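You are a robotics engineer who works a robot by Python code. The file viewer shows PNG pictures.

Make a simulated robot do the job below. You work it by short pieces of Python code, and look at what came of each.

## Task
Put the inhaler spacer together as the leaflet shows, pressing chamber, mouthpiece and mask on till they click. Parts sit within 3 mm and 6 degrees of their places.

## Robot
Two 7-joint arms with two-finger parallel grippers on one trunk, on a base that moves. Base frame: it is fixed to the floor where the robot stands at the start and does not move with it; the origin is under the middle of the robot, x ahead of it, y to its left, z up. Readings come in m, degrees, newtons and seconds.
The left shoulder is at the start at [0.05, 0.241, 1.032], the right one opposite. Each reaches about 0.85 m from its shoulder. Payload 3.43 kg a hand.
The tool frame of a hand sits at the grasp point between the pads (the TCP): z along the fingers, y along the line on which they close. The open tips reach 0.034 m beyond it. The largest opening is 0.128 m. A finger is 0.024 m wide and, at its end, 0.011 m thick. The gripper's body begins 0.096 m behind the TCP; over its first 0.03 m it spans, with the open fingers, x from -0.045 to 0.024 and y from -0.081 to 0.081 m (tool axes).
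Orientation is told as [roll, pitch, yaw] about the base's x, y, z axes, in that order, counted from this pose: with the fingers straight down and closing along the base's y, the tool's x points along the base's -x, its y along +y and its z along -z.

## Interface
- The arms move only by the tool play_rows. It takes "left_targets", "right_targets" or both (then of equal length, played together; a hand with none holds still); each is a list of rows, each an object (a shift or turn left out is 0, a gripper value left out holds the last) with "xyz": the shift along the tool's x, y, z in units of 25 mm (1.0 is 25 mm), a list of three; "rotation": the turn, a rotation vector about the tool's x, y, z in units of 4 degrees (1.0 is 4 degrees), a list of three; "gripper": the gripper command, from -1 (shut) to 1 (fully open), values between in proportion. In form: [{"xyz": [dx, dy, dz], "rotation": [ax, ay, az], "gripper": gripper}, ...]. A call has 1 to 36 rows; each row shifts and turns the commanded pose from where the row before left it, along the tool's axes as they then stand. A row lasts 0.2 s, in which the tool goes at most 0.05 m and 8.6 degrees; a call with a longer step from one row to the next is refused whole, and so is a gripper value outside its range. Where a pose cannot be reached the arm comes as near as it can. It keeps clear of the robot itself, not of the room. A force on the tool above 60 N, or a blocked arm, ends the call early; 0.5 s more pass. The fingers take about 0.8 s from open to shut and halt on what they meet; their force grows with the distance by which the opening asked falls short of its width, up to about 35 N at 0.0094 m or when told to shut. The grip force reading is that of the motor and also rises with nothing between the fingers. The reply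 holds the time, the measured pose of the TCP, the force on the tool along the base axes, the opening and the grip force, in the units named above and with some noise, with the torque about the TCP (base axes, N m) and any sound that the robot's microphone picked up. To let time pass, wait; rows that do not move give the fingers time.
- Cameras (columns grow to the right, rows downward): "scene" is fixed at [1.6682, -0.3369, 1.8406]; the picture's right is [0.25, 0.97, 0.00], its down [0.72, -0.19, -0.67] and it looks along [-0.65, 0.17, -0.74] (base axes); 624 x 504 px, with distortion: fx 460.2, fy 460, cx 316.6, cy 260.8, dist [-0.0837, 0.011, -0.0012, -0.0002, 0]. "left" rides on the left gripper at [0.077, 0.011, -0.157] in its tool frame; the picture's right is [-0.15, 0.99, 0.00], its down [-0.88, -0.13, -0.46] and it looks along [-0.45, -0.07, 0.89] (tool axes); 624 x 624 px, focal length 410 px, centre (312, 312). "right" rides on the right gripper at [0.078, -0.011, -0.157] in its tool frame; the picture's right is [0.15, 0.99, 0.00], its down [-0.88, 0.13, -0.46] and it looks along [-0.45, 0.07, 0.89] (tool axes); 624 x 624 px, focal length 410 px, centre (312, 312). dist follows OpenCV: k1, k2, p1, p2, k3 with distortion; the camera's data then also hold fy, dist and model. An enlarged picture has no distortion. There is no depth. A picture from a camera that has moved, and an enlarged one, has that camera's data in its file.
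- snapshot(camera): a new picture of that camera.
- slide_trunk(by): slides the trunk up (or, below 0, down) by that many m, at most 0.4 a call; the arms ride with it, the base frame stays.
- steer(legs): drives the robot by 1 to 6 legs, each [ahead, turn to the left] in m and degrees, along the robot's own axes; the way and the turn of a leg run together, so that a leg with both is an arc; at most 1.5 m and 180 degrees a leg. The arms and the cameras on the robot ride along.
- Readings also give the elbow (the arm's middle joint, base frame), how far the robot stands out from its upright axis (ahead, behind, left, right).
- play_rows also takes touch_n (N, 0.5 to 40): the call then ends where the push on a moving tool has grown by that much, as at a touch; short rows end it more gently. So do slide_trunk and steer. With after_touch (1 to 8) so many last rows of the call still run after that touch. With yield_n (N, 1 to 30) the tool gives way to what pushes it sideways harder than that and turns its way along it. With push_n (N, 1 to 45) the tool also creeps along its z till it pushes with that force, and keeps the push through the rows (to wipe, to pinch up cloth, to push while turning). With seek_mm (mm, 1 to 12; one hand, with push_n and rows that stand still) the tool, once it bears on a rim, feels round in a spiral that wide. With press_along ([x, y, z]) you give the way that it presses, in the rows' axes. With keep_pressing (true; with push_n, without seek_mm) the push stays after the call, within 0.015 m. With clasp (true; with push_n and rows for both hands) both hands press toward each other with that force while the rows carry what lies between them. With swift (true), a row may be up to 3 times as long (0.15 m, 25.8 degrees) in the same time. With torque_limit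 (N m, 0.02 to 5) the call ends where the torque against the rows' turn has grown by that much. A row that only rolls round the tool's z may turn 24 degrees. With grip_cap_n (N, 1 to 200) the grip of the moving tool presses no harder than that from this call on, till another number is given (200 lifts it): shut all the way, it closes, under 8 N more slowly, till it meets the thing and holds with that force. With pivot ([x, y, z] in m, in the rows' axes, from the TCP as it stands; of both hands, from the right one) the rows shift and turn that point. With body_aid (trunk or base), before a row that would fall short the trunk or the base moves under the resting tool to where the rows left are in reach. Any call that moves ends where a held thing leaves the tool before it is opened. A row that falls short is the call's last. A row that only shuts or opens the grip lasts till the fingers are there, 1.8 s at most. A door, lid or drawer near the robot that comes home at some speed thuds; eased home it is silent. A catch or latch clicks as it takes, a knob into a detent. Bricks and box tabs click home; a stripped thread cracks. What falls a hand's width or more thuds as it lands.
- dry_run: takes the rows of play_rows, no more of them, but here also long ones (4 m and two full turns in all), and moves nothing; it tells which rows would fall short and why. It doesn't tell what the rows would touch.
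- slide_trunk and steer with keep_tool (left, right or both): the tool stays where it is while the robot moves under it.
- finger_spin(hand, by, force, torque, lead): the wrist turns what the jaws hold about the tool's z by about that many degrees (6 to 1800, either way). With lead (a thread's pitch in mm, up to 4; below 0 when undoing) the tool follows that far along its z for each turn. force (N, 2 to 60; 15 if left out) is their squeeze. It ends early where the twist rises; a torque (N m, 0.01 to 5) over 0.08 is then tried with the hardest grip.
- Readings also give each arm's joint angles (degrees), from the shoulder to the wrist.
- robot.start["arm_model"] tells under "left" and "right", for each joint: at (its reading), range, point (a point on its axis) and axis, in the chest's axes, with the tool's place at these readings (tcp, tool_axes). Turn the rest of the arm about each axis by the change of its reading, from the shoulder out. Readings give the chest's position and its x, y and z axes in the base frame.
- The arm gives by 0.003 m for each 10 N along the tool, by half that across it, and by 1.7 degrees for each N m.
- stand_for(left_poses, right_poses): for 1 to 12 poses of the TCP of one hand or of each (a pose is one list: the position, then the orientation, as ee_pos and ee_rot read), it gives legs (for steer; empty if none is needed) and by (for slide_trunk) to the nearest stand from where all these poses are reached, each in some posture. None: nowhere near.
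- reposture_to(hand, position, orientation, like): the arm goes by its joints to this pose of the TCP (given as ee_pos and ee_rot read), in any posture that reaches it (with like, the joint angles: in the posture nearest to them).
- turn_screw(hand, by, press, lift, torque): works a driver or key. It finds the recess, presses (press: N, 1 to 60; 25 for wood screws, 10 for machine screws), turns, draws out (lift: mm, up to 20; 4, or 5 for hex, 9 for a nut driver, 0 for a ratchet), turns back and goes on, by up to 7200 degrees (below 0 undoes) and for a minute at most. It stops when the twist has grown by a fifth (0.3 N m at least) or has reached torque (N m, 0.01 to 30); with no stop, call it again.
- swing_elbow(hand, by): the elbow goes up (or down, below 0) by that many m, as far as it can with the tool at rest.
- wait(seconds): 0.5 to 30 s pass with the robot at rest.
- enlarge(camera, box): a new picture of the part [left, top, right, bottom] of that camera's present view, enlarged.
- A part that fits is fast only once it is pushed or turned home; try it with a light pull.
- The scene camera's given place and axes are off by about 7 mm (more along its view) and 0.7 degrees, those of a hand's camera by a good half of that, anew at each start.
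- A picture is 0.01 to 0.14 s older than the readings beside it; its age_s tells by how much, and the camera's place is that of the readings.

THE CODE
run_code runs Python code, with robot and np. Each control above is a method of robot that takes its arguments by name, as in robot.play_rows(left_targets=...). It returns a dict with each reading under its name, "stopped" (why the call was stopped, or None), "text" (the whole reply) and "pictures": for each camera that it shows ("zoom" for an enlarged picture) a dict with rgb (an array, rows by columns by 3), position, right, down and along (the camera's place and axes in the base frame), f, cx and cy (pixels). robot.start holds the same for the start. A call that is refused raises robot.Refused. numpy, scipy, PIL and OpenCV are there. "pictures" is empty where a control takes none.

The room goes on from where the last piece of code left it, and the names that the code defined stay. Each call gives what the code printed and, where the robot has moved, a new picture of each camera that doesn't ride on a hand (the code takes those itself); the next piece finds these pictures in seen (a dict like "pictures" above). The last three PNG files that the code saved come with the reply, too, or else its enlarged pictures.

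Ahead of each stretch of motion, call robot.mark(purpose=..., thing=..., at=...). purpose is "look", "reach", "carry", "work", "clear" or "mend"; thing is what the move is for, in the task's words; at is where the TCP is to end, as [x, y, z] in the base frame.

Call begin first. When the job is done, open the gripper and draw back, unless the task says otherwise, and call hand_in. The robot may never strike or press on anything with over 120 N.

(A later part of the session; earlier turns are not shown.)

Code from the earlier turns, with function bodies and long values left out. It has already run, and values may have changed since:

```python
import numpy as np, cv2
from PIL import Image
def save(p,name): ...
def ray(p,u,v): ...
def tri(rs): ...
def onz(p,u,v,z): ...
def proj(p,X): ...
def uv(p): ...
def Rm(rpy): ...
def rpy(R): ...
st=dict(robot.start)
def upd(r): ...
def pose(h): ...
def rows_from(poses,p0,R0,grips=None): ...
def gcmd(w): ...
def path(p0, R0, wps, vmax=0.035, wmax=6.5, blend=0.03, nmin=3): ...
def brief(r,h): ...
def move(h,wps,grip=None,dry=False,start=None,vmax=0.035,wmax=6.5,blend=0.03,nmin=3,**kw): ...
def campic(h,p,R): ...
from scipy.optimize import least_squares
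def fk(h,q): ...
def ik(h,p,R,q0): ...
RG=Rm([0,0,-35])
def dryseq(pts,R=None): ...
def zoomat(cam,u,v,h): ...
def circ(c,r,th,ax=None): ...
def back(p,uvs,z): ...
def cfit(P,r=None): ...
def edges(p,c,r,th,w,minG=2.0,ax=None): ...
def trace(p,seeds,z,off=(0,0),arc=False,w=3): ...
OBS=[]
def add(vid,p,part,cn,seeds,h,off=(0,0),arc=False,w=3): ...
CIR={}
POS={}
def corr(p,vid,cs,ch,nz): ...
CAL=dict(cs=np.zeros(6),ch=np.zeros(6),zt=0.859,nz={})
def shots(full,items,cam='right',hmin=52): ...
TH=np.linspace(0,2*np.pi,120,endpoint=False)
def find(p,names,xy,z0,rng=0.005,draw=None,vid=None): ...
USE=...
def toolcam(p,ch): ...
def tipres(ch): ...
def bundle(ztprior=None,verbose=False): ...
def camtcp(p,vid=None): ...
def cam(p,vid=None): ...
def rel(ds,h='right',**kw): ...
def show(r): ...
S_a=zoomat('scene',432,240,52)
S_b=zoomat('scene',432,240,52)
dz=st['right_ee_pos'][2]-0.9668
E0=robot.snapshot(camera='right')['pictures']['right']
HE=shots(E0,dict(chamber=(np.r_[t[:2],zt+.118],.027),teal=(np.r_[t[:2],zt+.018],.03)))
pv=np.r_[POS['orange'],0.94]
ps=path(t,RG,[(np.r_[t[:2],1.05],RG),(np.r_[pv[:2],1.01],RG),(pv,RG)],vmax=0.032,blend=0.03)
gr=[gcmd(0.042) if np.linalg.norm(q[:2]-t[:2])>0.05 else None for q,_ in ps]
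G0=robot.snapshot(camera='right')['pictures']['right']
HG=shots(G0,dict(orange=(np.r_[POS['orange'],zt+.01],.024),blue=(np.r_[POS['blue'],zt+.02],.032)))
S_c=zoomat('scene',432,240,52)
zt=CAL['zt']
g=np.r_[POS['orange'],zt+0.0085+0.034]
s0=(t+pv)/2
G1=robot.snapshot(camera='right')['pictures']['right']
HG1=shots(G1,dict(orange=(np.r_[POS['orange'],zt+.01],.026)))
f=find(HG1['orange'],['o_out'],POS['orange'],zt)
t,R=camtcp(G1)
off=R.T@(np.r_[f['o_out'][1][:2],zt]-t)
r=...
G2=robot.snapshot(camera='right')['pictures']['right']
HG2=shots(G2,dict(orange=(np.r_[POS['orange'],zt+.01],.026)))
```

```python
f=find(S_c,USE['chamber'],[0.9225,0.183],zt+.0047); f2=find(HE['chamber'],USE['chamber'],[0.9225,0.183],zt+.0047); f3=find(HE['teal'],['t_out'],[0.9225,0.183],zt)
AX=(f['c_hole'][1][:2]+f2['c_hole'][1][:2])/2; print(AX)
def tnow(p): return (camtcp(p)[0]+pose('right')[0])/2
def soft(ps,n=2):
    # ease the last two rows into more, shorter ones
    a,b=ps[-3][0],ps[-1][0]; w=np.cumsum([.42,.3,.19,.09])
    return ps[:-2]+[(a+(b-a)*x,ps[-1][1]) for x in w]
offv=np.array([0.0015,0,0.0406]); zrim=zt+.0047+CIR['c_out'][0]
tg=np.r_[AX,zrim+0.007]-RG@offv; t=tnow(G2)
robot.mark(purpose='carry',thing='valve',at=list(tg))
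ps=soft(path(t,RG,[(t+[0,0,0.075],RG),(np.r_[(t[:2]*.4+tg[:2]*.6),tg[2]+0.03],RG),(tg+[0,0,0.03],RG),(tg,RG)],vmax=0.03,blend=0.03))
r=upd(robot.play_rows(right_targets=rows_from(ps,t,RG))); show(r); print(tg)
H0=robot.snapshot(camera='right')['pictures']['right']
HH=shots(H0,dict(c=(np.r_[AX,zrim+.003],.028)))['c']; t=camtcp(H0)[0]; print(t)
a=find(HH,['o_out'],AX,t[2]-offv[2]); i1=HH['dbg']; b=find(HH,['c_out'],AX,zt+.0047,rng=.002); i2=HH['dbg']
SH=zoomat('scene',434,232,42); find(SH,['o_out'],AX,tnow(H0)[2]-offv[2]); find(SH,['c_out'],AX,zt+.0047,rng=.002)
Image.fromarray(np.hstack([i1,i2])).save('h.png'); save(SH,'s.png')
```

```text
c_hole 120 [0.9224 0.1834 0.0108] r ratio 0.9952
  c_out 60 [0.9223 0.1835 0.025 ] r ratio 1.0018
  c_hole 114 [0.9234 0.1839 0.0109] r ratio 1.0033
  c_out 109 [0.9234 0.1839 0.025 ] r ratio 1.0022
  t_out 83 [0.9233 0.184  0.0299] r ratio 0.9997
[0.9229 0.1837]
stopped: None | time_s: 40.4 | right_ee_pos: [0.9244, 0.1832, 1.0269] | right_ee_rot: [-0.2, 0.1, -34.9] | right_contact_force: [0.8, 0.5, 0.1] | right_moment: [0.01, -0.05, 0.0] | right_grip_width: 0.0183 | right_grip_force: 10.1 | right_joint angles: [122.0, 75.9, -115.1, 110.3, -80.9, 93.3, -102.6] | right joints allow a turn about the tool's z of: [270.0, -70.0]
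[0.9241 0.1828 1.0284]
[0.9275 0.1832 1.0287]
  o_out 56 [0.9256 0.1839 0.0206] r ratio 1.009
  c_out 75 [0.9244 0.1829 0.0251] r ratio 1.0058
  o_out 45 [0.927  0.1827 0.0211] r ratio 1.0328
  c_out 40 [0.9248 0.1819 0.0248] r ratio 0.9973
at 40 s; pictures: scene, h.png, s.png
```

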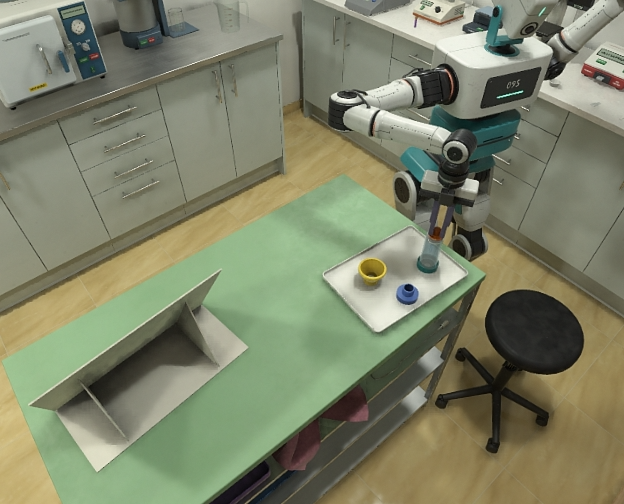

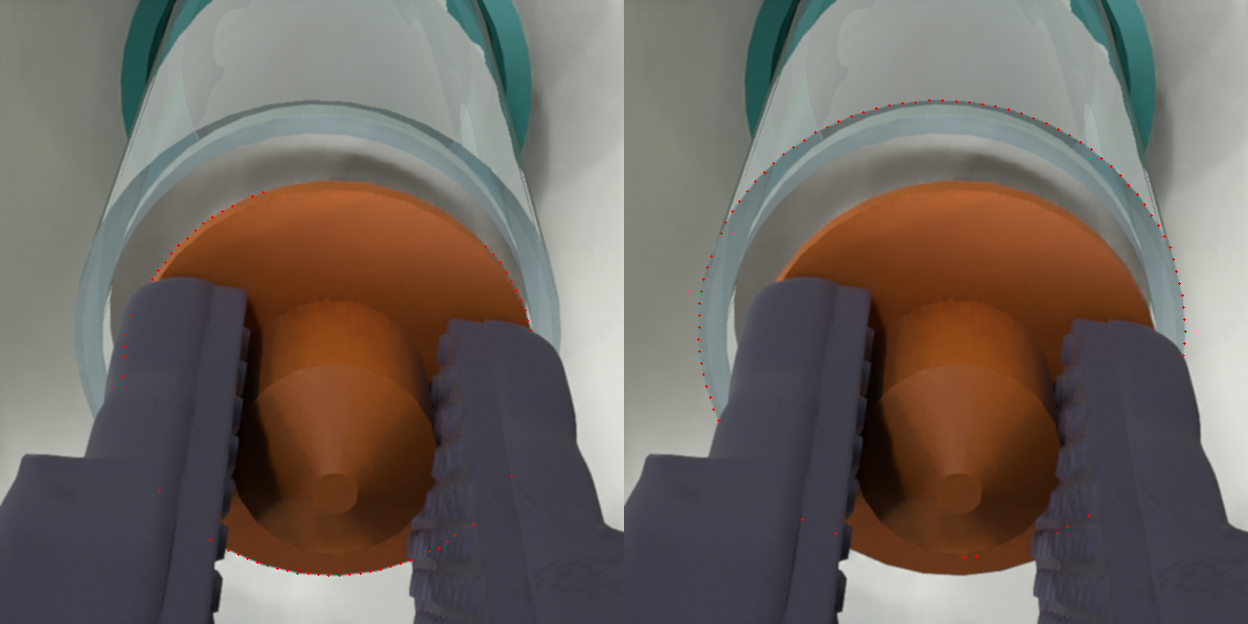

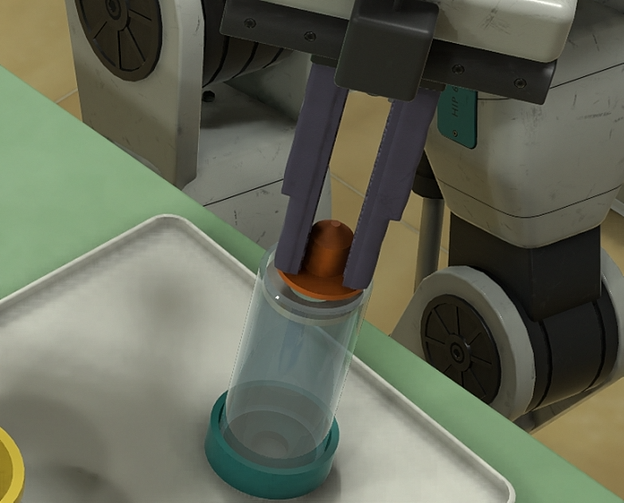

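```python
def relpos(p,name,xy,z0,rng=.003):
    # circle centre relative to the TCP (base axes); depth from its known radius
    E,x=find(p,[name],xy,z0,rng=rng)[name]; q=cam(p); X=np.r_[x[:2],z0+CIR[name][0]]
    X=q['position']+(X-q['position'])*CIR[name][1]/x[2]
    return X-camtcp(p)[0]
e=relpos(HH,'c_out',AX,zt+.0047)-camtcp(HH)[1]@offv; print('err',e)
robot.mark(purpose='carry',thing='valve',at=[tg[0],tg[1],zrim-0.006+offv[2]])
c=e[:2]*0.75
r=rel([[c[0]*.6,c[1]*.6,-0.0015],[c[0]*.4,c[1]*.4,-0.0015]])
H1=robot.snapshot(camera='right')['pictures']['right']; HH1=shots(H1,dict(c=(np.r_[AX,zrim+.003],.028)))['c']
e=relpos(HH1,'c_out',AX,zt+.0047)-camtcp(HH1)[1]@offv; print('err',e)
if np.linalg.norm(e[:2])<0.0015:
    c=e[:2]*0.6; d=e[2]-0.006-0.0005
    r=rel([[c[0],c[1],d*.2],[0,0,d*.25],[0,0,d*.25],[0,0,d*.18],[0,0,d*.12]],touch_n=2.5)
H2=robot.snapshot(camera='right')['pictures']['right']; HH2=shots(H2,dict(c=(np.r_[AX,zrim+.003],.028)))['c']
e=relpos(HH2,'c_out',AX,zt+.0047)-camtcp(HH2)[1]@offv; print('err',e)
Image.fromarray(np.hstack([HH1['dbg'],HH2['dbg']])).save('h.png'); save(zoomat('scene',434,232,32),'s.png')
```

```text
c_out 75 [0.9244 0.1829 0.0251] r ratio 1.0058
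err [-0.0021 -0.0008 -0.0062]
stopped: None | time_s: 41.3 | right_ee_pos: [0.923, 0.1833, 1.025] | right_ee_rot: [-0.1, 0.1, -34.9] | right_contact_force: [0.0, 0.4, -0.1] | right_moment: [0.03, 0.04, 0.03] | right_grip_width: 0.0183 | right_grip_force: 10.4 | right_joint angles: [121.8, 76.5, -115.2, 111.0, -81.2, 93.1, -102.4] | right joints allow a turn about the tool's z of: [270.0, -70.0]
  c_out 80 [0.9237 0.1825 0.0249] r ratio 1.0009
err [ 0.0008 -0.0006 -0.0033]
stopped: stopped in row 5 (right hand): the force on the tool changed by as much as was asked; the commanded pose now lies on the row's line, as far along as the tool got | time_s: 42.8 | right_ee_pos: [0.923, 0.182, 1.0183] | right_ee_rot: [-0.1, 0.1, -34.9] | right_contact_force: [0.0, -0.4, 0.3] | right_moment: [-0.01, 0.01, 0.0] | right_grip_width: 0.0183 | right_grip_force: 10.7 | right_joint angles: [120.9, 76.7, -115.4, 111.0, -81.9, 92.1, -102.6] | right joints allow a turn about the tool's z of: [270.0, -70.0] | stopped in row 5 (right hand): the force on the tool changed by as much as was asked; the commanded pose now lies on the row's line, as far along as the tool got
  c_out 57 [0.9233 0.1843 0.0249] r ratio 0.9991
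err [0.0012 0.0007 0.0015]
at 43 s; pictures: scene, h.png, s.png
```

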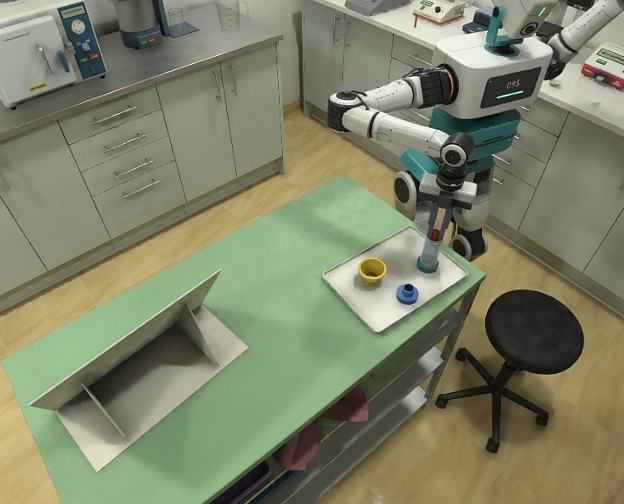

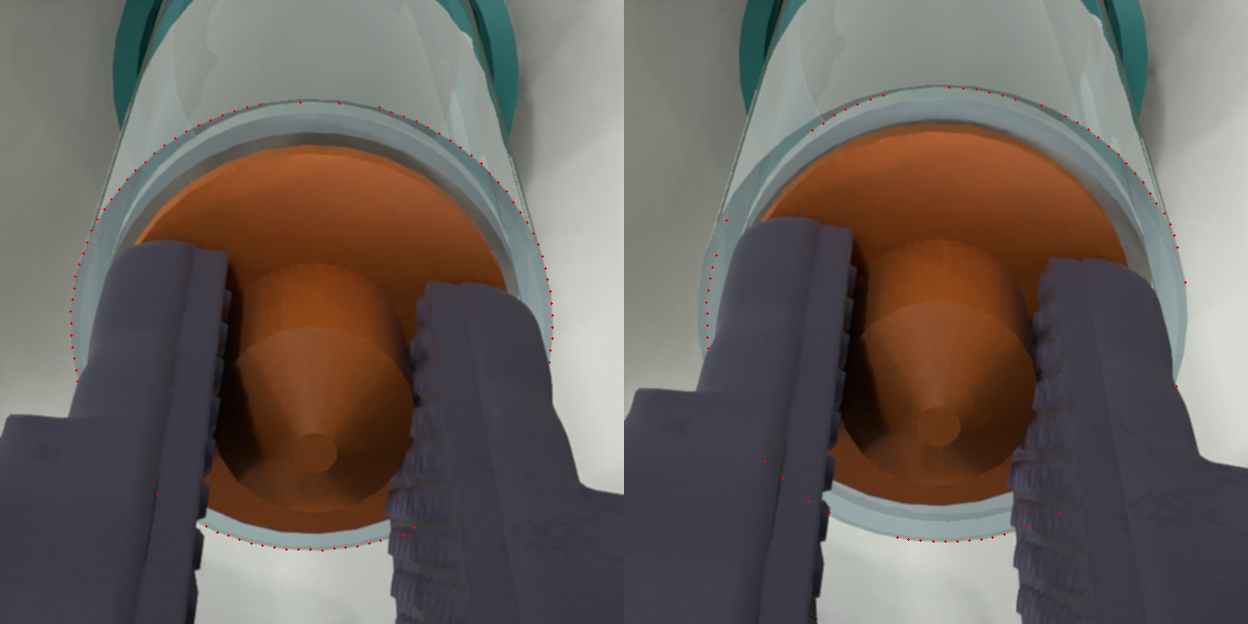

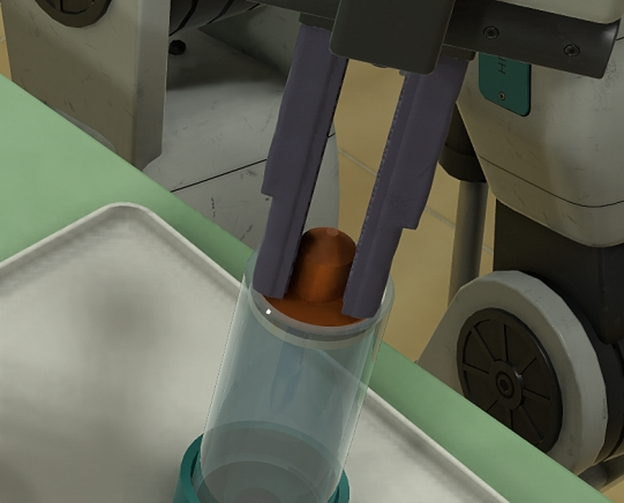

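```python
def relseed(p,name,seeds,z,off=(0,0)):
    q=cam(p); E,x=trace(q,seeds,z,off,w=2); X=np.r_[x[:2],z]; print(len(E),x)
    X=q['position']+(X-q['position'])*CIR[name][1]/x[2]
    return X-camtcp(p)[0]
print(relseed(HH2,'c_out',[(699,305),(950,87),(1186,300),(945,541),(760,165),(1130,165)],zrim,(624,0))-camtcp(HH2)[1]@offv)
for p in (HG2['orange'],HH,HH1,HH2):
    t,R=camtcp(p); v=t+R@offv; print(R.T@relpos(p,'o_stem',v[:2],v[2],rng=.001))
Image.fromarray(HH2['rgb']).resize((1248,1248),Image.LANCZOS).save('h.png')
```

```text
85 [0.9229 0.1838 0.0252]
[0.0001 0.0006 0.0036]
  o_stem 106 [1.0359 0.0244 0.0094] r ratio 0.9943
[0.0013 0.0002 0.0208]
  o_stem 103 [0.9261 0.1842 0.0094] r ratio 0.9955
[0.0014 0.0002 0.0206]
  o_stem 105 [0.9227 0.1834 0.0094] r ratio 0.9957
[0.0014 0.0002 0.0205]
  o_stem 100 [0.9221 0.1839 0.0094] r ratio 0.9961
[0.0014 0.0002 0.0205]
at 43 s; pictures: h.png
```

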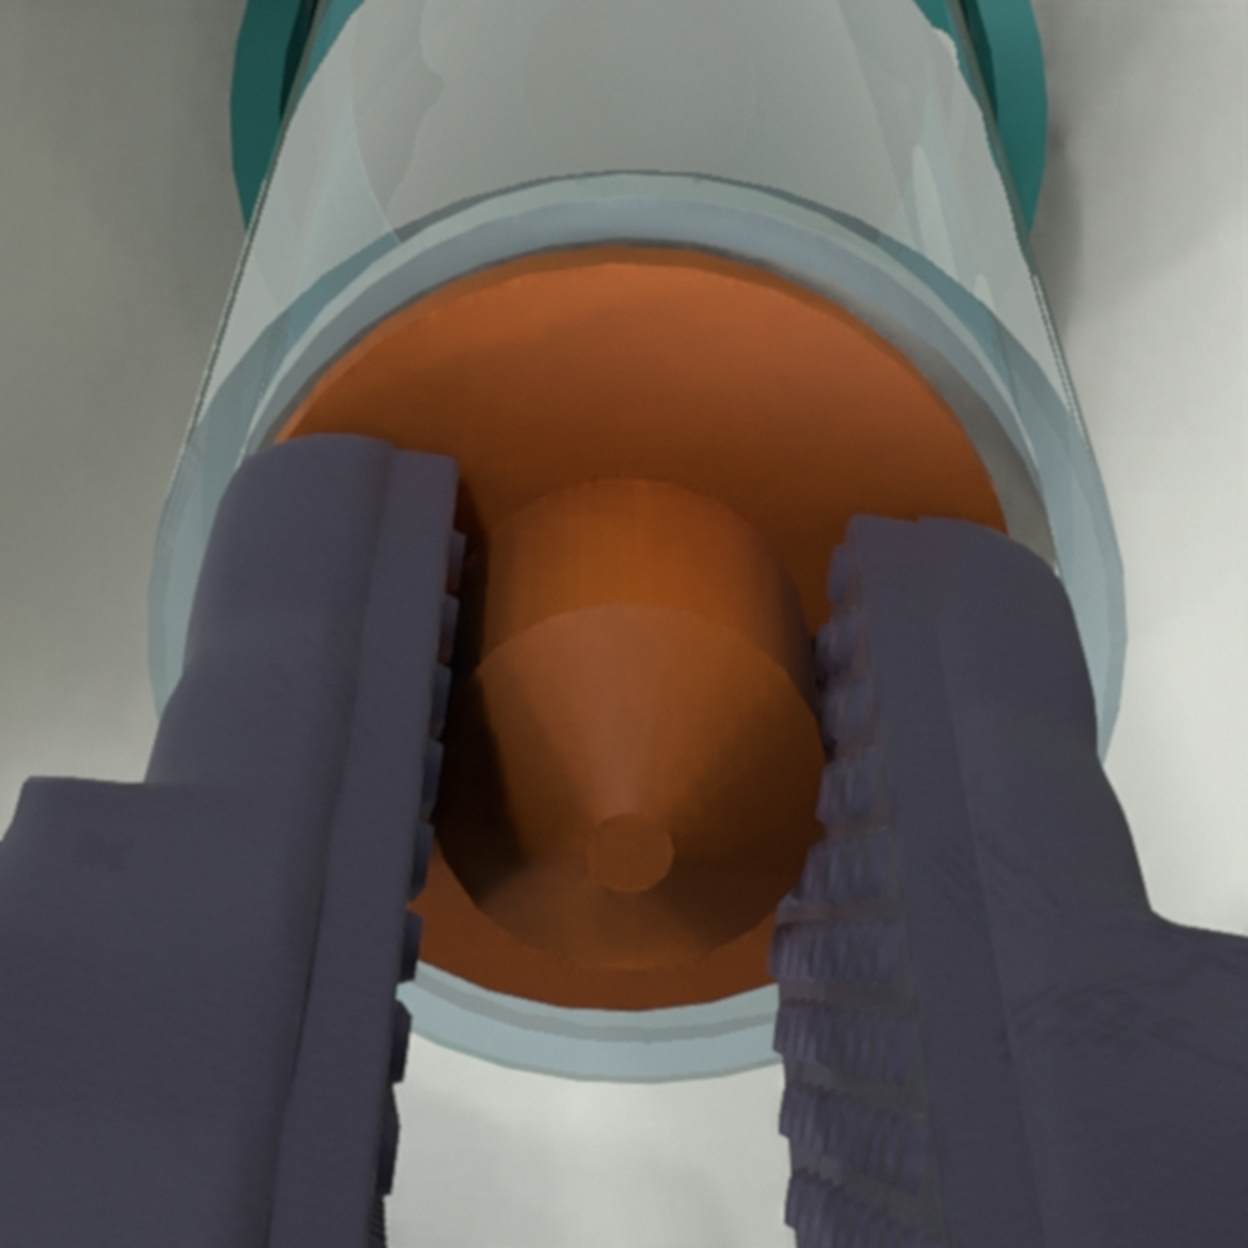

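```python
r=rel([[0.0001,0.0003,-0.001],[0,0,-0.0008],[0,0,0],[0,0,0]])
H3=robot.snapshot(camera='right')['pictures']['right']; HH3=shots(H3,dict(c=(np.r_[AX,zrim+.003],.028)))['c']
e=relpos(HH3,'c_out',AX,zt+.0047)-camtcp(HH3)[1]@offv; print('err',e)
t,R=camtcp(HH3); v=t+R@offv; print(R.T@relpos(HH3,'o_stem',v[:2],v[2],rng=.001))
Image.fromarray(HH3['dbg']).save('h.png')
```

```text
stopped: None | time_s: 43.7 | right_ee_pos: [0.9232, 0.1825, 1.0182] | right_ee_rot: [-0.2, 0.0, -34.9] | right_contact_force: [-0.1, -1.1, 4.5] | right_mean force: [-0.19, -0.84, 3.85] | right_moment: [-0.03, 0.05, -0.01] | right_grip_width: 0.0183 | right_grip_force: 10.5 | right_joint angles: [120.8, 76.5, -115.4, 111.0, -82.0, 92.1, -102.5] | right joints allow a turn about the tool's z of: [270.0, -70.0]
  c_out 84 [0.9249 0.1842 0.025 ] r ratio 1.0022
err [0.     0.0006 0.0036]
  o_stem 101 [0.9246 0.184  0.0094] r ratio 0.9962
[0.0014 0.0002 0.0205]
at 44 s; pictures: scene, h.png
```

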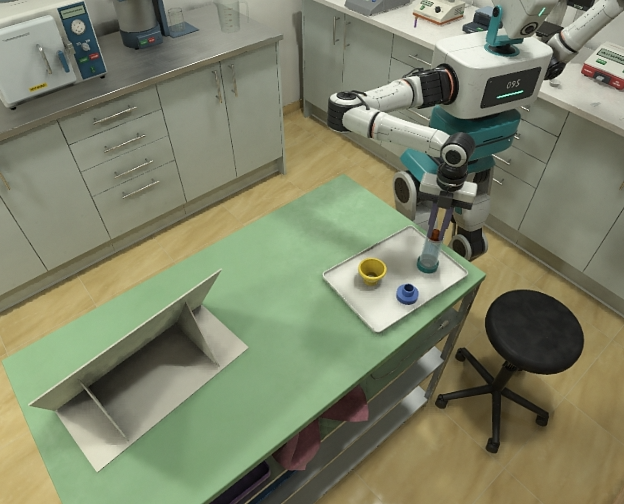

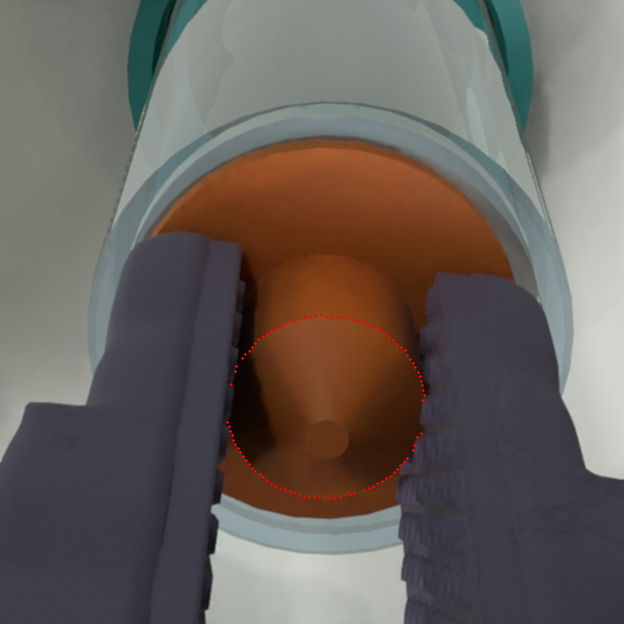

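```python
robot.mark(purpose='clear',thing='valve',at=[0.9235,0.1825,1.06])
r=upd(robot.play_rows(right_targets=[{'xyz':[0,0,-0.0021/0.025]},{'gripper':gcmd(0.032)}],grip_cap_n=200)); show(r)
H4=robot.snapshot(camera='right')['pictures']['right']; HH4=shots(H4,dict(c=(np.r_[AX,zrim+.003],.028)))['c']
a=relpos(HH4,'c_out',AX,zt+.0047); i1=HH4['dbg']; b=relpos(HH4,'o_stem',AX,zrim-.006); print(a,b,b-a)
Image.fromarray(np.hstack([i1,HH4['dbg']])).save('h.png'); save(zoomat('scene',434,232,32),'s.png')
```

```text
stopped: None | time_s: 44.6 | right_ee_pos: [0.9239, 0.1833, 1.0183] | right_ee_rot: [-0.2, 0.0, -34.9] | right_contact_force: [-0.1, 0.1, -0.2] | right_moment: [-0.03, -0.01, 0.03] | right_grip_width: 0.0325 | right_grip_force: 0.0 | right_joint angles: [120.8, 76.5, -115.3, 111.1, -82.0, 92.1, -102.4] | right joints allow a turn about the tool's z of: [270.0, -70.0]
  c_out 80 [0.9247 0.1838 0.025 ] r ratio 1.0022
  o_stem 114 [0.9249 0.1834 0.0095] r ratio 1.0025
[-0.0015  0.0007 -0.0371] [-0.0013  0.0004 -0.0222] [ 0.0001 -0.0004  0.0148]
at 45 s; pictures: scene, h.png, s.png
```

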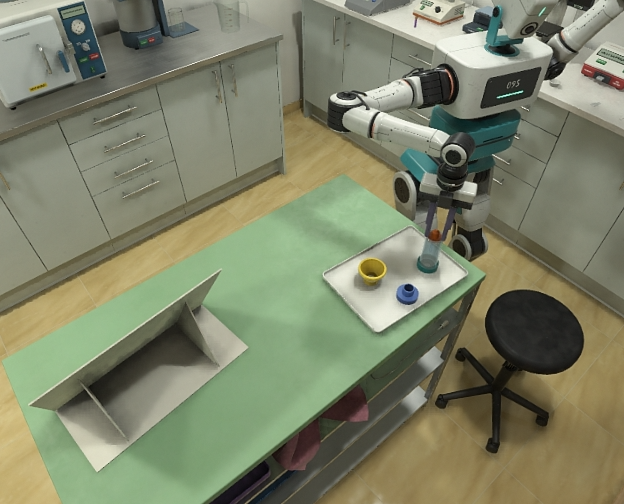

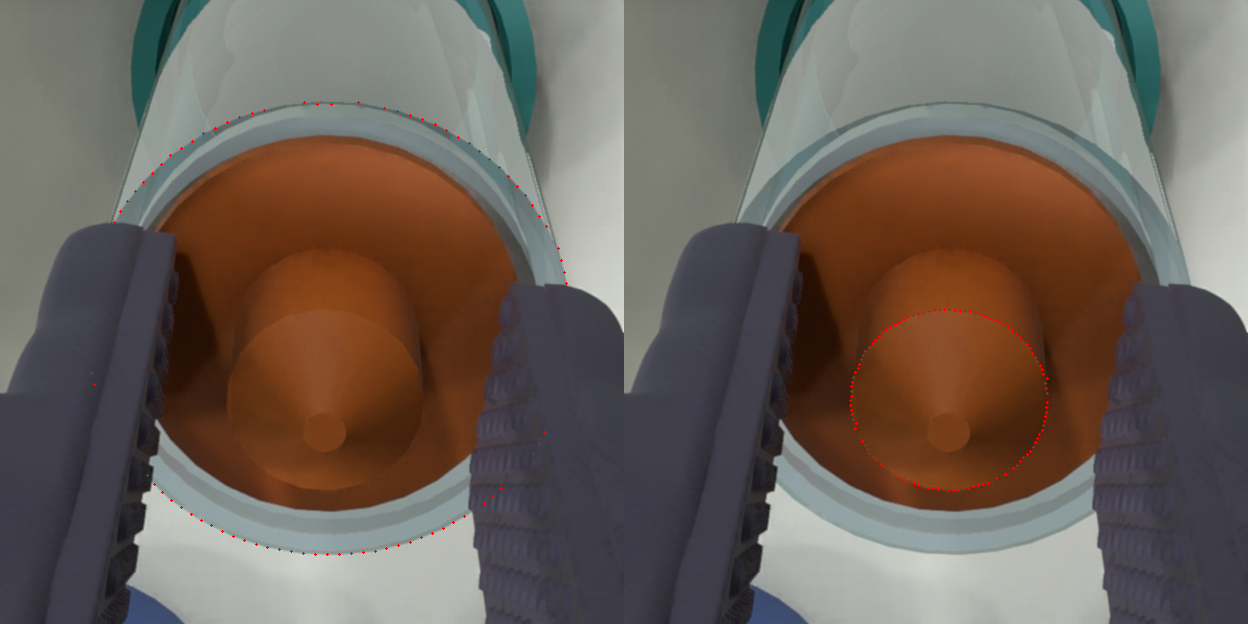

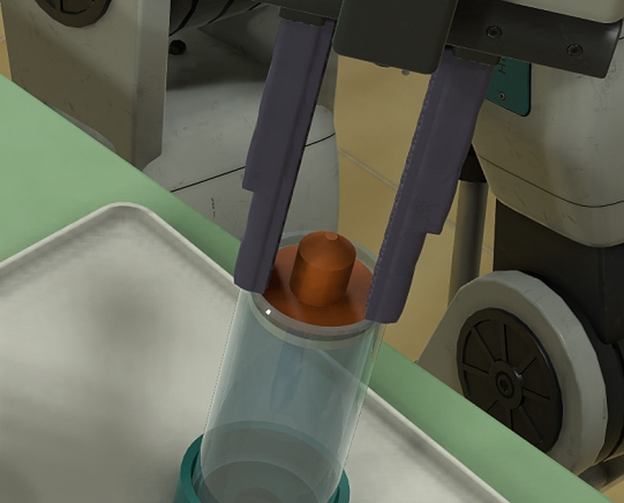

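```python
t=tnow(H4); g=np.r_[POS['blue'],zt+0.0157+0.003+0.037]
robot.mark(purpose='reach',thing='mouthpiece',at=list(g))
ps=soft(path(t,RG,[(t+[0,0,0.05],RG),(np.r_[g[:2],1.03],RG),(g,RG)],vmax=0.03,blend=0.03))
gr=[gcmd(0.056) if i>=2 else None for i in range(len(ps))]
r=upd(robot.play_rows(right_targets=rows_from(ps,t,RG,gr))); show(r)
I0=robot.snapshot(camera='right')['pictures']['right']; HI=shots(I0,dict(c=(np.r_[POS['blue'],zt+.022],.032)))['c']
off=camtcp(HI)[1].T@relpos(HI,'b_bore',POS['blue'],zt); print(off)
if np.abs(off[:2]).max()<0.003 and 0.017<off[2]<0.023:
    r=upd(robot.play_rows(right_targets=[{'gripper':-1}])); show(r)
I1=robot.snapshot(camera='right')['pictures']['right']; HI1=shots(I1,dict(c=(np.r_[POS['blue'],zt+.022],.032)))['c']
offb=camtcp(HI1)[1].T@relpos(HI1,'b_bore',POS['blue'],zt); print(offb); print(camtcp(HI1)[1].T@relpos(HI1,'b_out',POS['blue'],zt))
Image.fromarray(np.hstack([HI['dbg'],HI1['dbg']])).save('h.png'); save(zoomat('scene',420,262,62),'s.png')
```

```text
stopped: None | time_s: 47.7 | right_ee_pos: [1.0089, 0.0845, 0.9181] | right_ee_rot: [-0.2, 0.0, -34.9] | right_contact_force: [0.7, 0.3, 0.3] | right_moment: [0.02, -0.03, 0.02] | right_grip_width: 0.0562 | right_grip_force: 0.0 | right_joint angles: [103.8, 70.5, -117.7, 81.4, -83.3, 76.3, -126.6] | right joints allow a turn about the tool's z of: [300.0, -40.0]
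  b_bore 120 [1.0094 0.0855 0.0123] r ratio 0.9942
[0.0001 0.0011 0.0189]
stopped: None | time_s: 48.7 | right_ee_pos: [1.0079, 0.085, 0.9183] | right_ee_rot: [-0.2, 0.0, -34.9] | right_contact_force: [0.0, -0.8, 0.0] | right_mean force: [0.22, 0.14, 0.03] | right_moment: [-0.01, 0.01, 0.0] | right_grip_width: 0.0304 | right_grip_force: 34.7 | right_joint angles: [103.7, 70.4, -117.6, 81.2, -83.2, 76.4, -126.6] | right joints allow a turn about the tool's z of: [300.0, -40.0]
  b_bore 120 [1.0082 0.0871 0.0124] r ratio 1.0037
[0.0007 0.     0.0191]
  b_out 86 [1.0081 0.0871 0.0289] r ratio 1.001
[0.0006 0.0001 0.0396]
at 49 s; pictures: scene, h.png, s.png
```

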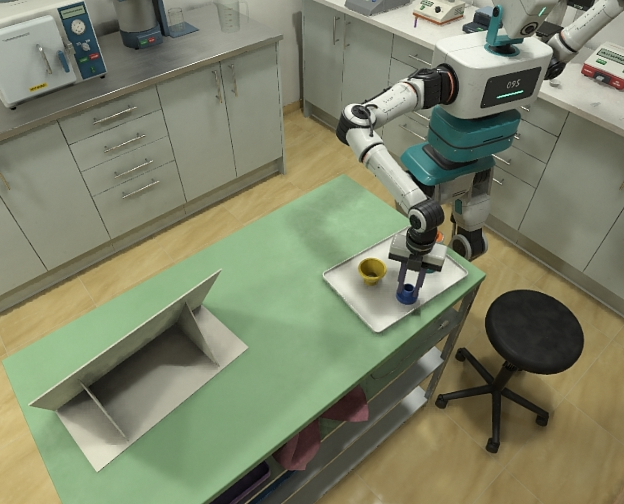

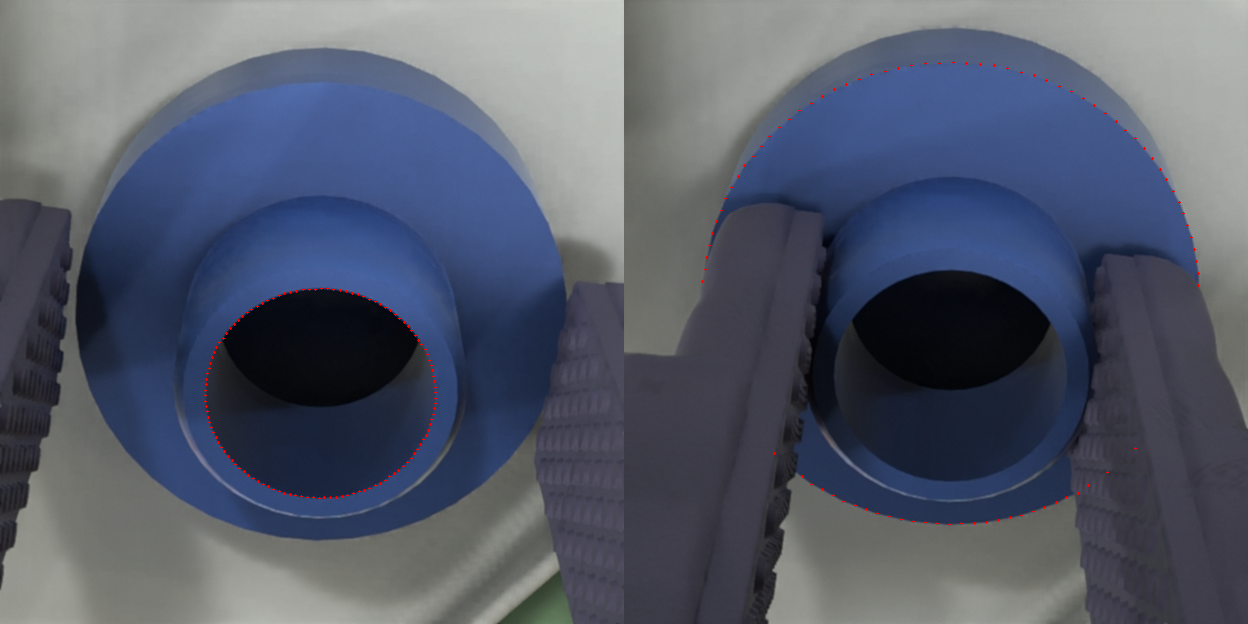

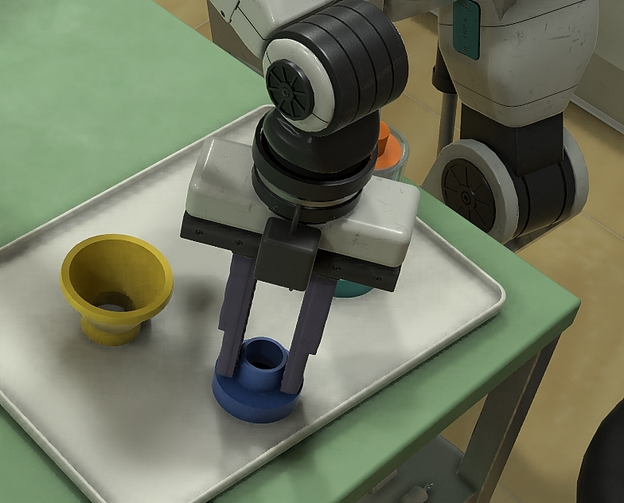

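```python
offb=np.array([0.0007,0,0.055]); AX=np.array([0.9233,0.1834])
tg=np.r_[AX,zrim+0.009]-RG@offb; t=np.r_[POS['blue'],zt]+RG@np.array([0.0005,-0.0011,0])-RG@offb; print(t,tnow(I1))
robot.mark(purpose='carry',thing='mouthpiece',at=list(tg))
ps=soft(path(t,RG,[(np.r_[t[:2],1.082],RG),(np.r_[tg[:2],1.085],RG),(tg,RG)],vmax=0.028,blend=0.04))
r=upd(robot.play_rows(right_targets=rows_from(ps,t,RG))); show(r); print(tg)
def axis_err(off):
    F=robot.snapshot(camera='right')['pictures']['right']; p=shots(F,dict(c=(np.r_[AX,zt+.018],.03)))['c']
    E,x=find(p,['t_out','t_bot'],AX,zt,rng=.003)['t_out']; x=cfit(back(cam(p),E,zt+CIR['t_out'][0]),CIR['t_out'][1]); t,R=camtcp(p)
    e=x[:2]-(t+R@off)[:2]; print('axis',x[:2],'tcp',t,'err mm',e*1e3); return e,p,F
e,p,J0=axis_err(offb)
HJ=shots(J0,dict(c=(np.r_[AX,zrim+.025],.034)))['c']; t,R=camtcp(HJ); v=t+R@offb; print(R.T@relpos(HJ,'b_out',v[:2],v[2],rng=.001))
Image.fromarray(np.hstack([p['dbg'],HJ['dbg']])).save('h.png'); SJ=zoomat('scene',434,232,42); find(SJ,['b_bore'],AX,tnow(J0)[2]-offb[2]); find(SJ,['t_out','t_bot'],AX,zt,rng=.003); save(SJ,'s.png')
```

```text
[1.0083 0.0844 0.9176] [1.0082 0.0859 0.9182]
stopped: None | time_s: 52.2 | right_ee_pos: [0.9219, 0.1823, 1.047] | right_ee_rot: [-0.2, 0.0, -34.9] | right_contact_force: [0.5, 0.0, 0.1] | right_moment: [-0.02, 0.01, -0.03] | right_grip_width: 0.0304 | right_grip_force: 35.6 | right_joint angles: [122.5, 75.9, -112.3, 110.1, -79.7, 96.4, -102.3] | right joints allow a turn about the tool's z of: [270.0, -70.0]
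[0.9239 0.183  1.0448]
  t_out 77 [0.9235 0.1832 0.0299] r ratio 1.0004
  t_bot 52 [0.9235 0.1832 0.0299] r ratio 0.994
axis [0.9235 0.1832] tcp [0.924  0.1829 1.0468] err mm [0.1219 0.1306]
  b_out 88 [0.9234 0.1832 0.0289] r ratio 0.9983
[0.0006 0.0001 0.0396]
  b_bore 113 [0.9229 0.1831 0.0123] r ratio 0.9975
  t_out 113 [0.9226 0.1833 0.0299] r ratio 0.9998
  t_bot 79 [0.9227 0.1833 0.03  ] r ratio 0.9966
at 52 s; pictures: scene, h.png, s.png
```

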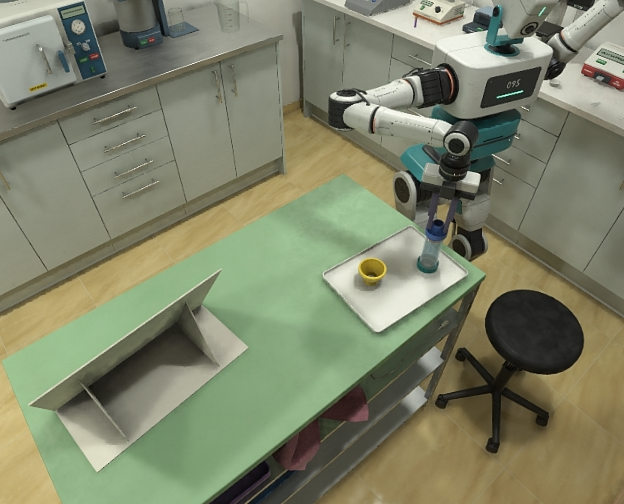

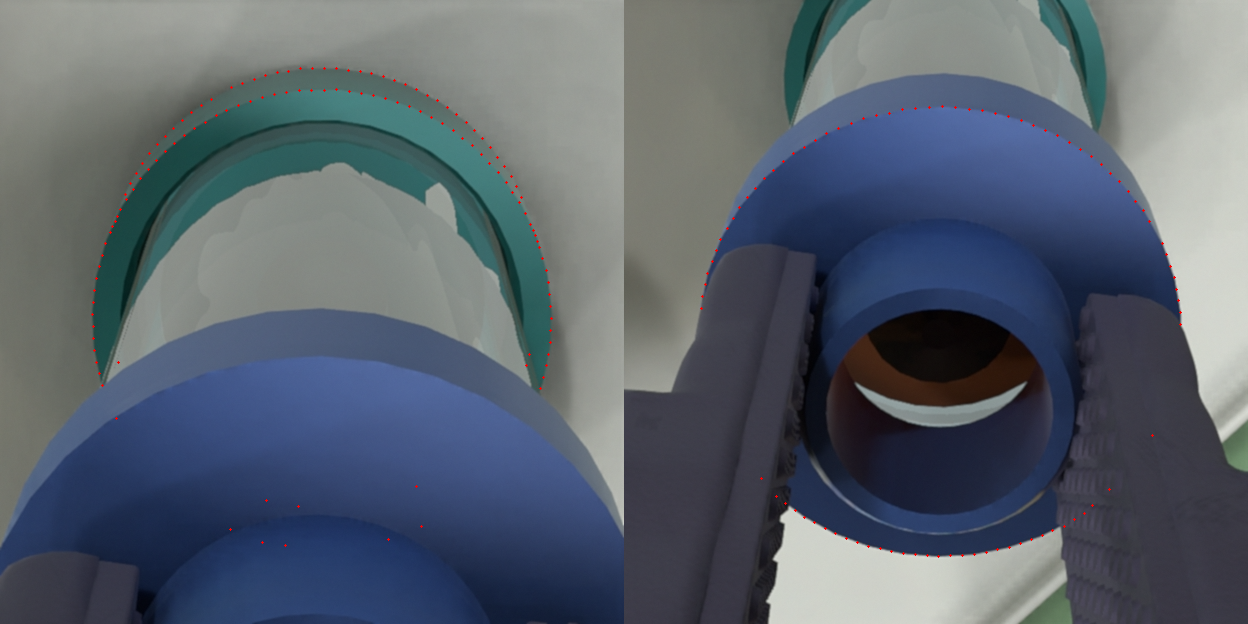

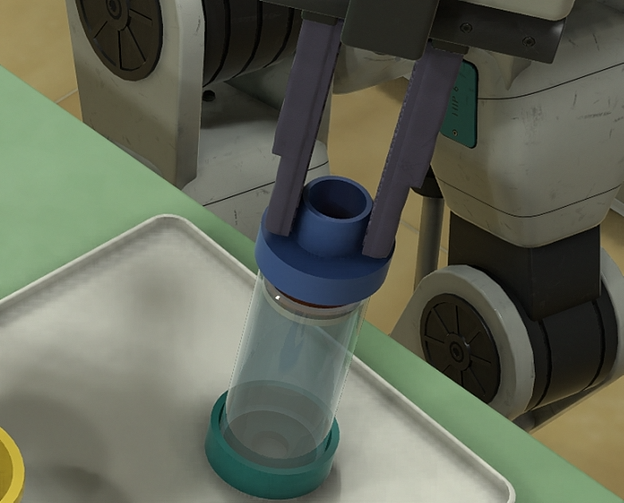

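```python
robot.mark(purpose='carry',thing='mouthpiece',at=[0.924,0.183,1.025])
r=rel([[0,0,-0.003],[0,0,-0.003],[0,0,-0.0025]])
e,p,J1=axis_err(offb)
if np.linalg.norm(e)<0.0015:
    c=e*0.7
    r=rel([[c[0],c[1],-0.0015],[0,0,-0.002],[0,0,-0.003],[0,0,-0.003],[0,0,-0.003],[0,0,-0.002]],touch_n=4)
    e,p,J1=axis_err(offb)
save(zoomat('scene',434,236,42),'s.png')
```

```text
stopped: None | time_s: 53.1 | right_ee_pos: [0.9221, 0.1843, 1.0369] | right_ee_rot: [-0.2, 0.0, -34.9] | right_contact_force: [1.2, 0.1, -0.1] | right_moment: [-0.02, 0.01, 0.01] | right_grip_width: 0.0304 | right_grip_force: 35.4 | right_joint angles: [121.4, 76.4, -112.7, 110.7, -80.6, 95.1, -102.4] | right joints allow a turn about the tool's z of: [270.0, -70.0]
  t_out 70 [0.9222 0.1831 0.0299] r ratio 0.9999
  t_bot 57 [0.9222 0.1831 0.03  ] r ratio 0.9963
axis [0.9222 0.1831] tcp [0.9226 0.1822 1.0369] err mm [0.2792 0.8008]
stopped: stopped in row 4 (right hand): the force on the tool changed by as much as was asked; the commanded pose now lies on the row's line, as far along as the tool got | time_s: 54.4 | right_ee_pos: [0.9241, 0.183, 1.0343] | right_ee_rot: [-0.2, 0.0, -34.9] | right_contact_force: [0.1, 0.6, -1.3] | right_moment: [0.01, -0.04, 0.05] | right_grip_width: 0.0303 | right_grip_force: 34.7 | right_joint angles: [120.8, 76.2, -112.6, 110.5, -80.8, 94.8, -102.4] | right joints allow a turn about the tool's z of: [270.0, -70.0] | stopped in row 4 (right hand): the force on the tool changed by as much as was asked; the commanded pose now lies on the row's line, as far along as the tool got
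  t_out 69 [0.9229 0.1843 0.0301] r ratio 1.0071
  t_bot 52 [0.9229 0.1844 0.0301] r ratio 1.0013
axis [0.9227 0.1845] tcp [0.9237 0.1838 1.0347] err mm [-0.318   0.4219]
at 54 s; pictures: scene, s.png
```

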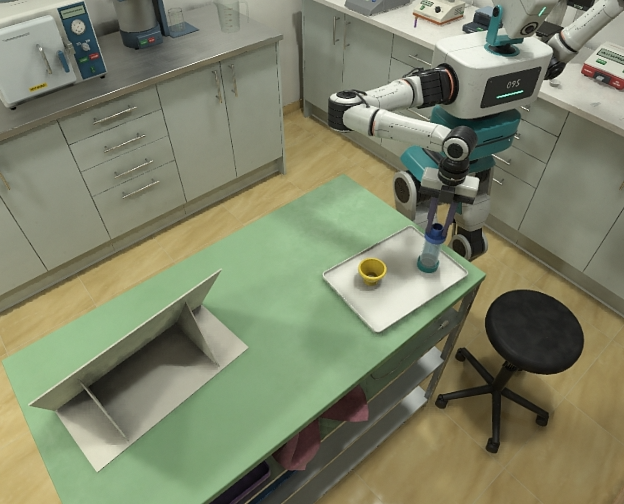

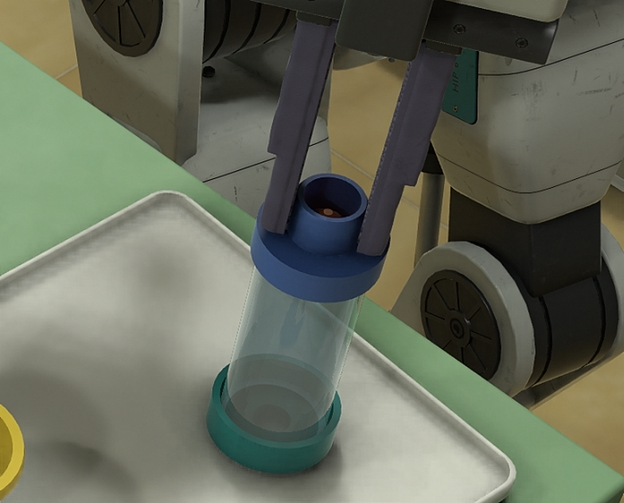

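```python
def state(off,names,h):
    F=robot.snapshot(camera='right')['pictures']['right']; t,R=camtcp(F); v=t+R@off
    P=shots(F,dict(h=(v+[0,0,h],.036),m=(np.r_[POS['mask'],zt+.05],.037),t=(np.r_[AX,zt+.018],.03)))
    for n in names: print(n,'in tool',R.T@relpos(P['h'],n,v[:2],v[2],rng=.001))
    return F,P
F,P=state(offb,['b_out','b_bore'],.018)
m=relpos(P['m'],'m_in',POS['mask'],zt); tt=np.r_[POS['mask'],zt+CIR['m_in'][0]]-m; print('tcp by mask',tt, 'held centre',tt+RG@offb)
print('teal',tt+relpos(P['t'],'t_out',AX,zt))
SK=zoomat('scene',434,236,42); find(SK,['b_bore','b_out','b_bot'],AX,tt[2]-offb[2]); find(SK,['t_out','t_bot'],AX,zt,rng=.003)
Image.fromarray(np.hstack([P['h']['rgb'],P['t']['dbg']])).save('h.png'); Image.fromarray(SK['rgb']).resize((1248,1006),Image.LANCZOS).save('s.png')
```

```text
b_out 78 [0.9226 0.1844 0.0286] r ratio 0.9883
b_out in tool [0.0003 0.0002 0.0416]
  b_bore 119 [0.9234 0.184  0.0123] r ratio 0.9917
b_bore in tool [-0.0003  0.0002  0.0207]
  m_in 120 [0.9297 0.0124 0.0318] r ratio 0.9992
tcp by mask [0.9241 0.1828 1.0349] held centre [0.9235 0.1832 0.9799]
  t_out 71 [0.9229 0.1843 0.0301] r ratio 1.007
teal [0.9228 0.1836 0.8826]
  b_bore 99 [0.9242 0.1827 0.0126] r ratio 1.0175
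  b_out 71 [0.9243 0.1826 0.0289] r ratio 0.9981
  b_bot 65 [0.9243 0.1825 0.0286] r ratio 0.9881
  t_out 116 [0.9213 0.1847 0.03  ] r ratio 1.0026
  t_bot 67 [0.9216 0.1845 0.03  ] r ratio 0.9969
at 54 s; pictures: h.png, s.png
```

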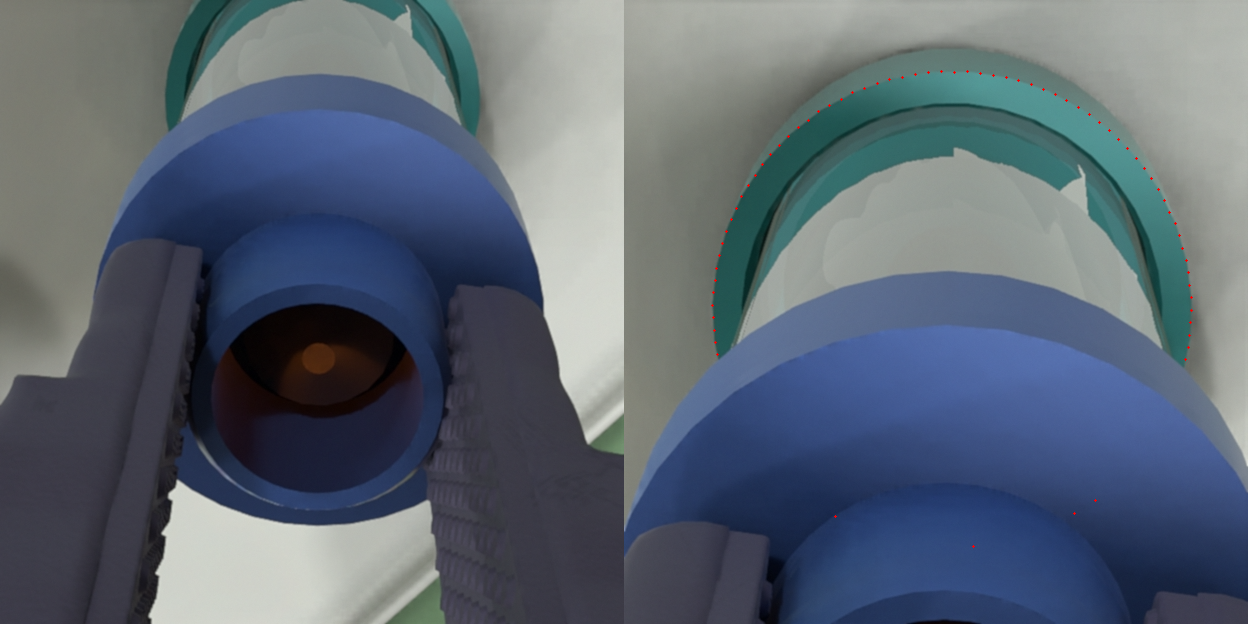

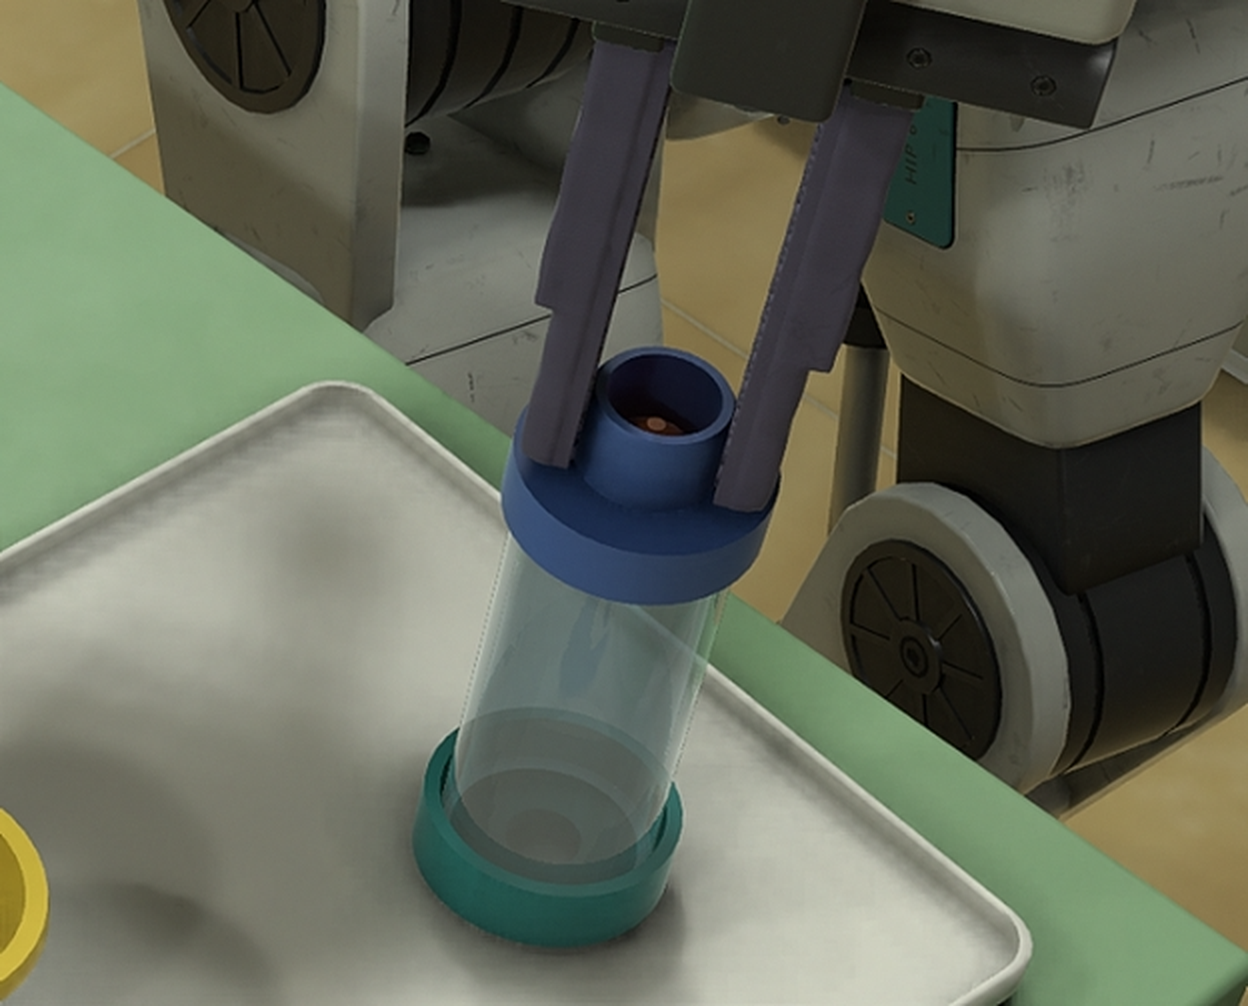

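```python
def fitpose(pics,names,c0,ax0=(0,0,1),it=3):
    x=np.r_[np.array(c0)*1e3,np.array(ax0[:2])*100.]
    def geo(x):
        ax=np.r_[x[3:]/100,1]; ax/=np.linalg.norm(ax); return x[:3]/1e3,ax
    for w in (5,3,2)[-it:]:
        c,ax=geo(x); ob=[]
        for q,nn in zip(pics,names):
            for n in nn: ob.append((q,n,edges(q,c+ax*CIR[n][0],CIR[n][1],TH,w if q['cam']!='scene' else 2,ax=ax)))
        def res(x):
            c,ax=geo(x); out=[]
            for q,n,E in ob:
                d=q['along']+((E[:,0]-q['cx'])/q['f'])[:,None]*q['right']+((E[:,1]-q['cy'])/q['f'])[:,None]*q['down']; cc=c+ax*CIR[n][0]
                B=q['position']+d*(((cc-q['position'])@ax)/(d@ax))[:,None]; out.append((np.linalg.norm(B-cc,axis=1)-CIR[n][1])*1e3)
            return np.concatenate(out)
        s=least_squares(res,x,loss='cauchy',f_scale=0.08); x=s.x
    c,ax=geo(x); print('  centre',c,'tilt deg (x,y)',np.degrees(ax[:2]),'med',np.median(abs(s.fun)).round(3)); return c,ax
t,R=camtcp(HJ); print('before',t); fitpose([cam(HJ)],[['b_out','b_bore','b_bot']],t+R@offb)
t,R=camtcp(F); print('now',t); c,ax=fitpose([cam(P['h'])],[['b_out','b_bore','b_bot']],t+R@offb)
fitpose([cam(SK)],[['b_out','b_bore','b_bot']],c+[0.0004,-0.001,0],ax)
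print('teal'); fitpose([cam(P['t'])],[['t_out','t_in','t_bot']],[0.9224,0.1846,zt+.002]); fitpose([cam(SK)],[['t_out','t_in','t_bot']],[0.9228,0.1836,zt+.002]);
```

```text
before [0.924  0.1829 1.0468]
  centre [0.9234 0.1832 0.9917] tilt deg (x,y) [0.1483 0.0764] med 0.032
now [0.9237 0.1838 1.0347]
  centre [0.9223 0.1845 0.9796] tilt deg (x,y) [ 1.8304 -0.8566] med 0.026
  centre [0.9234 0.183  0.98  ] tilt deg (x,y) [ 1.4136 -0.5986] med 0.077
teal
  centre [0.9226 0.1845 0.8648] tilt deg (x,y) [-0.5796  0.1538] med 0.028
  centre [0.9232 0.1833 0.8651] tilt deg (x,y) [-0.0273 -0.0418] med 0.085
at 54 s; pictures: none, as the robot has not moved
```

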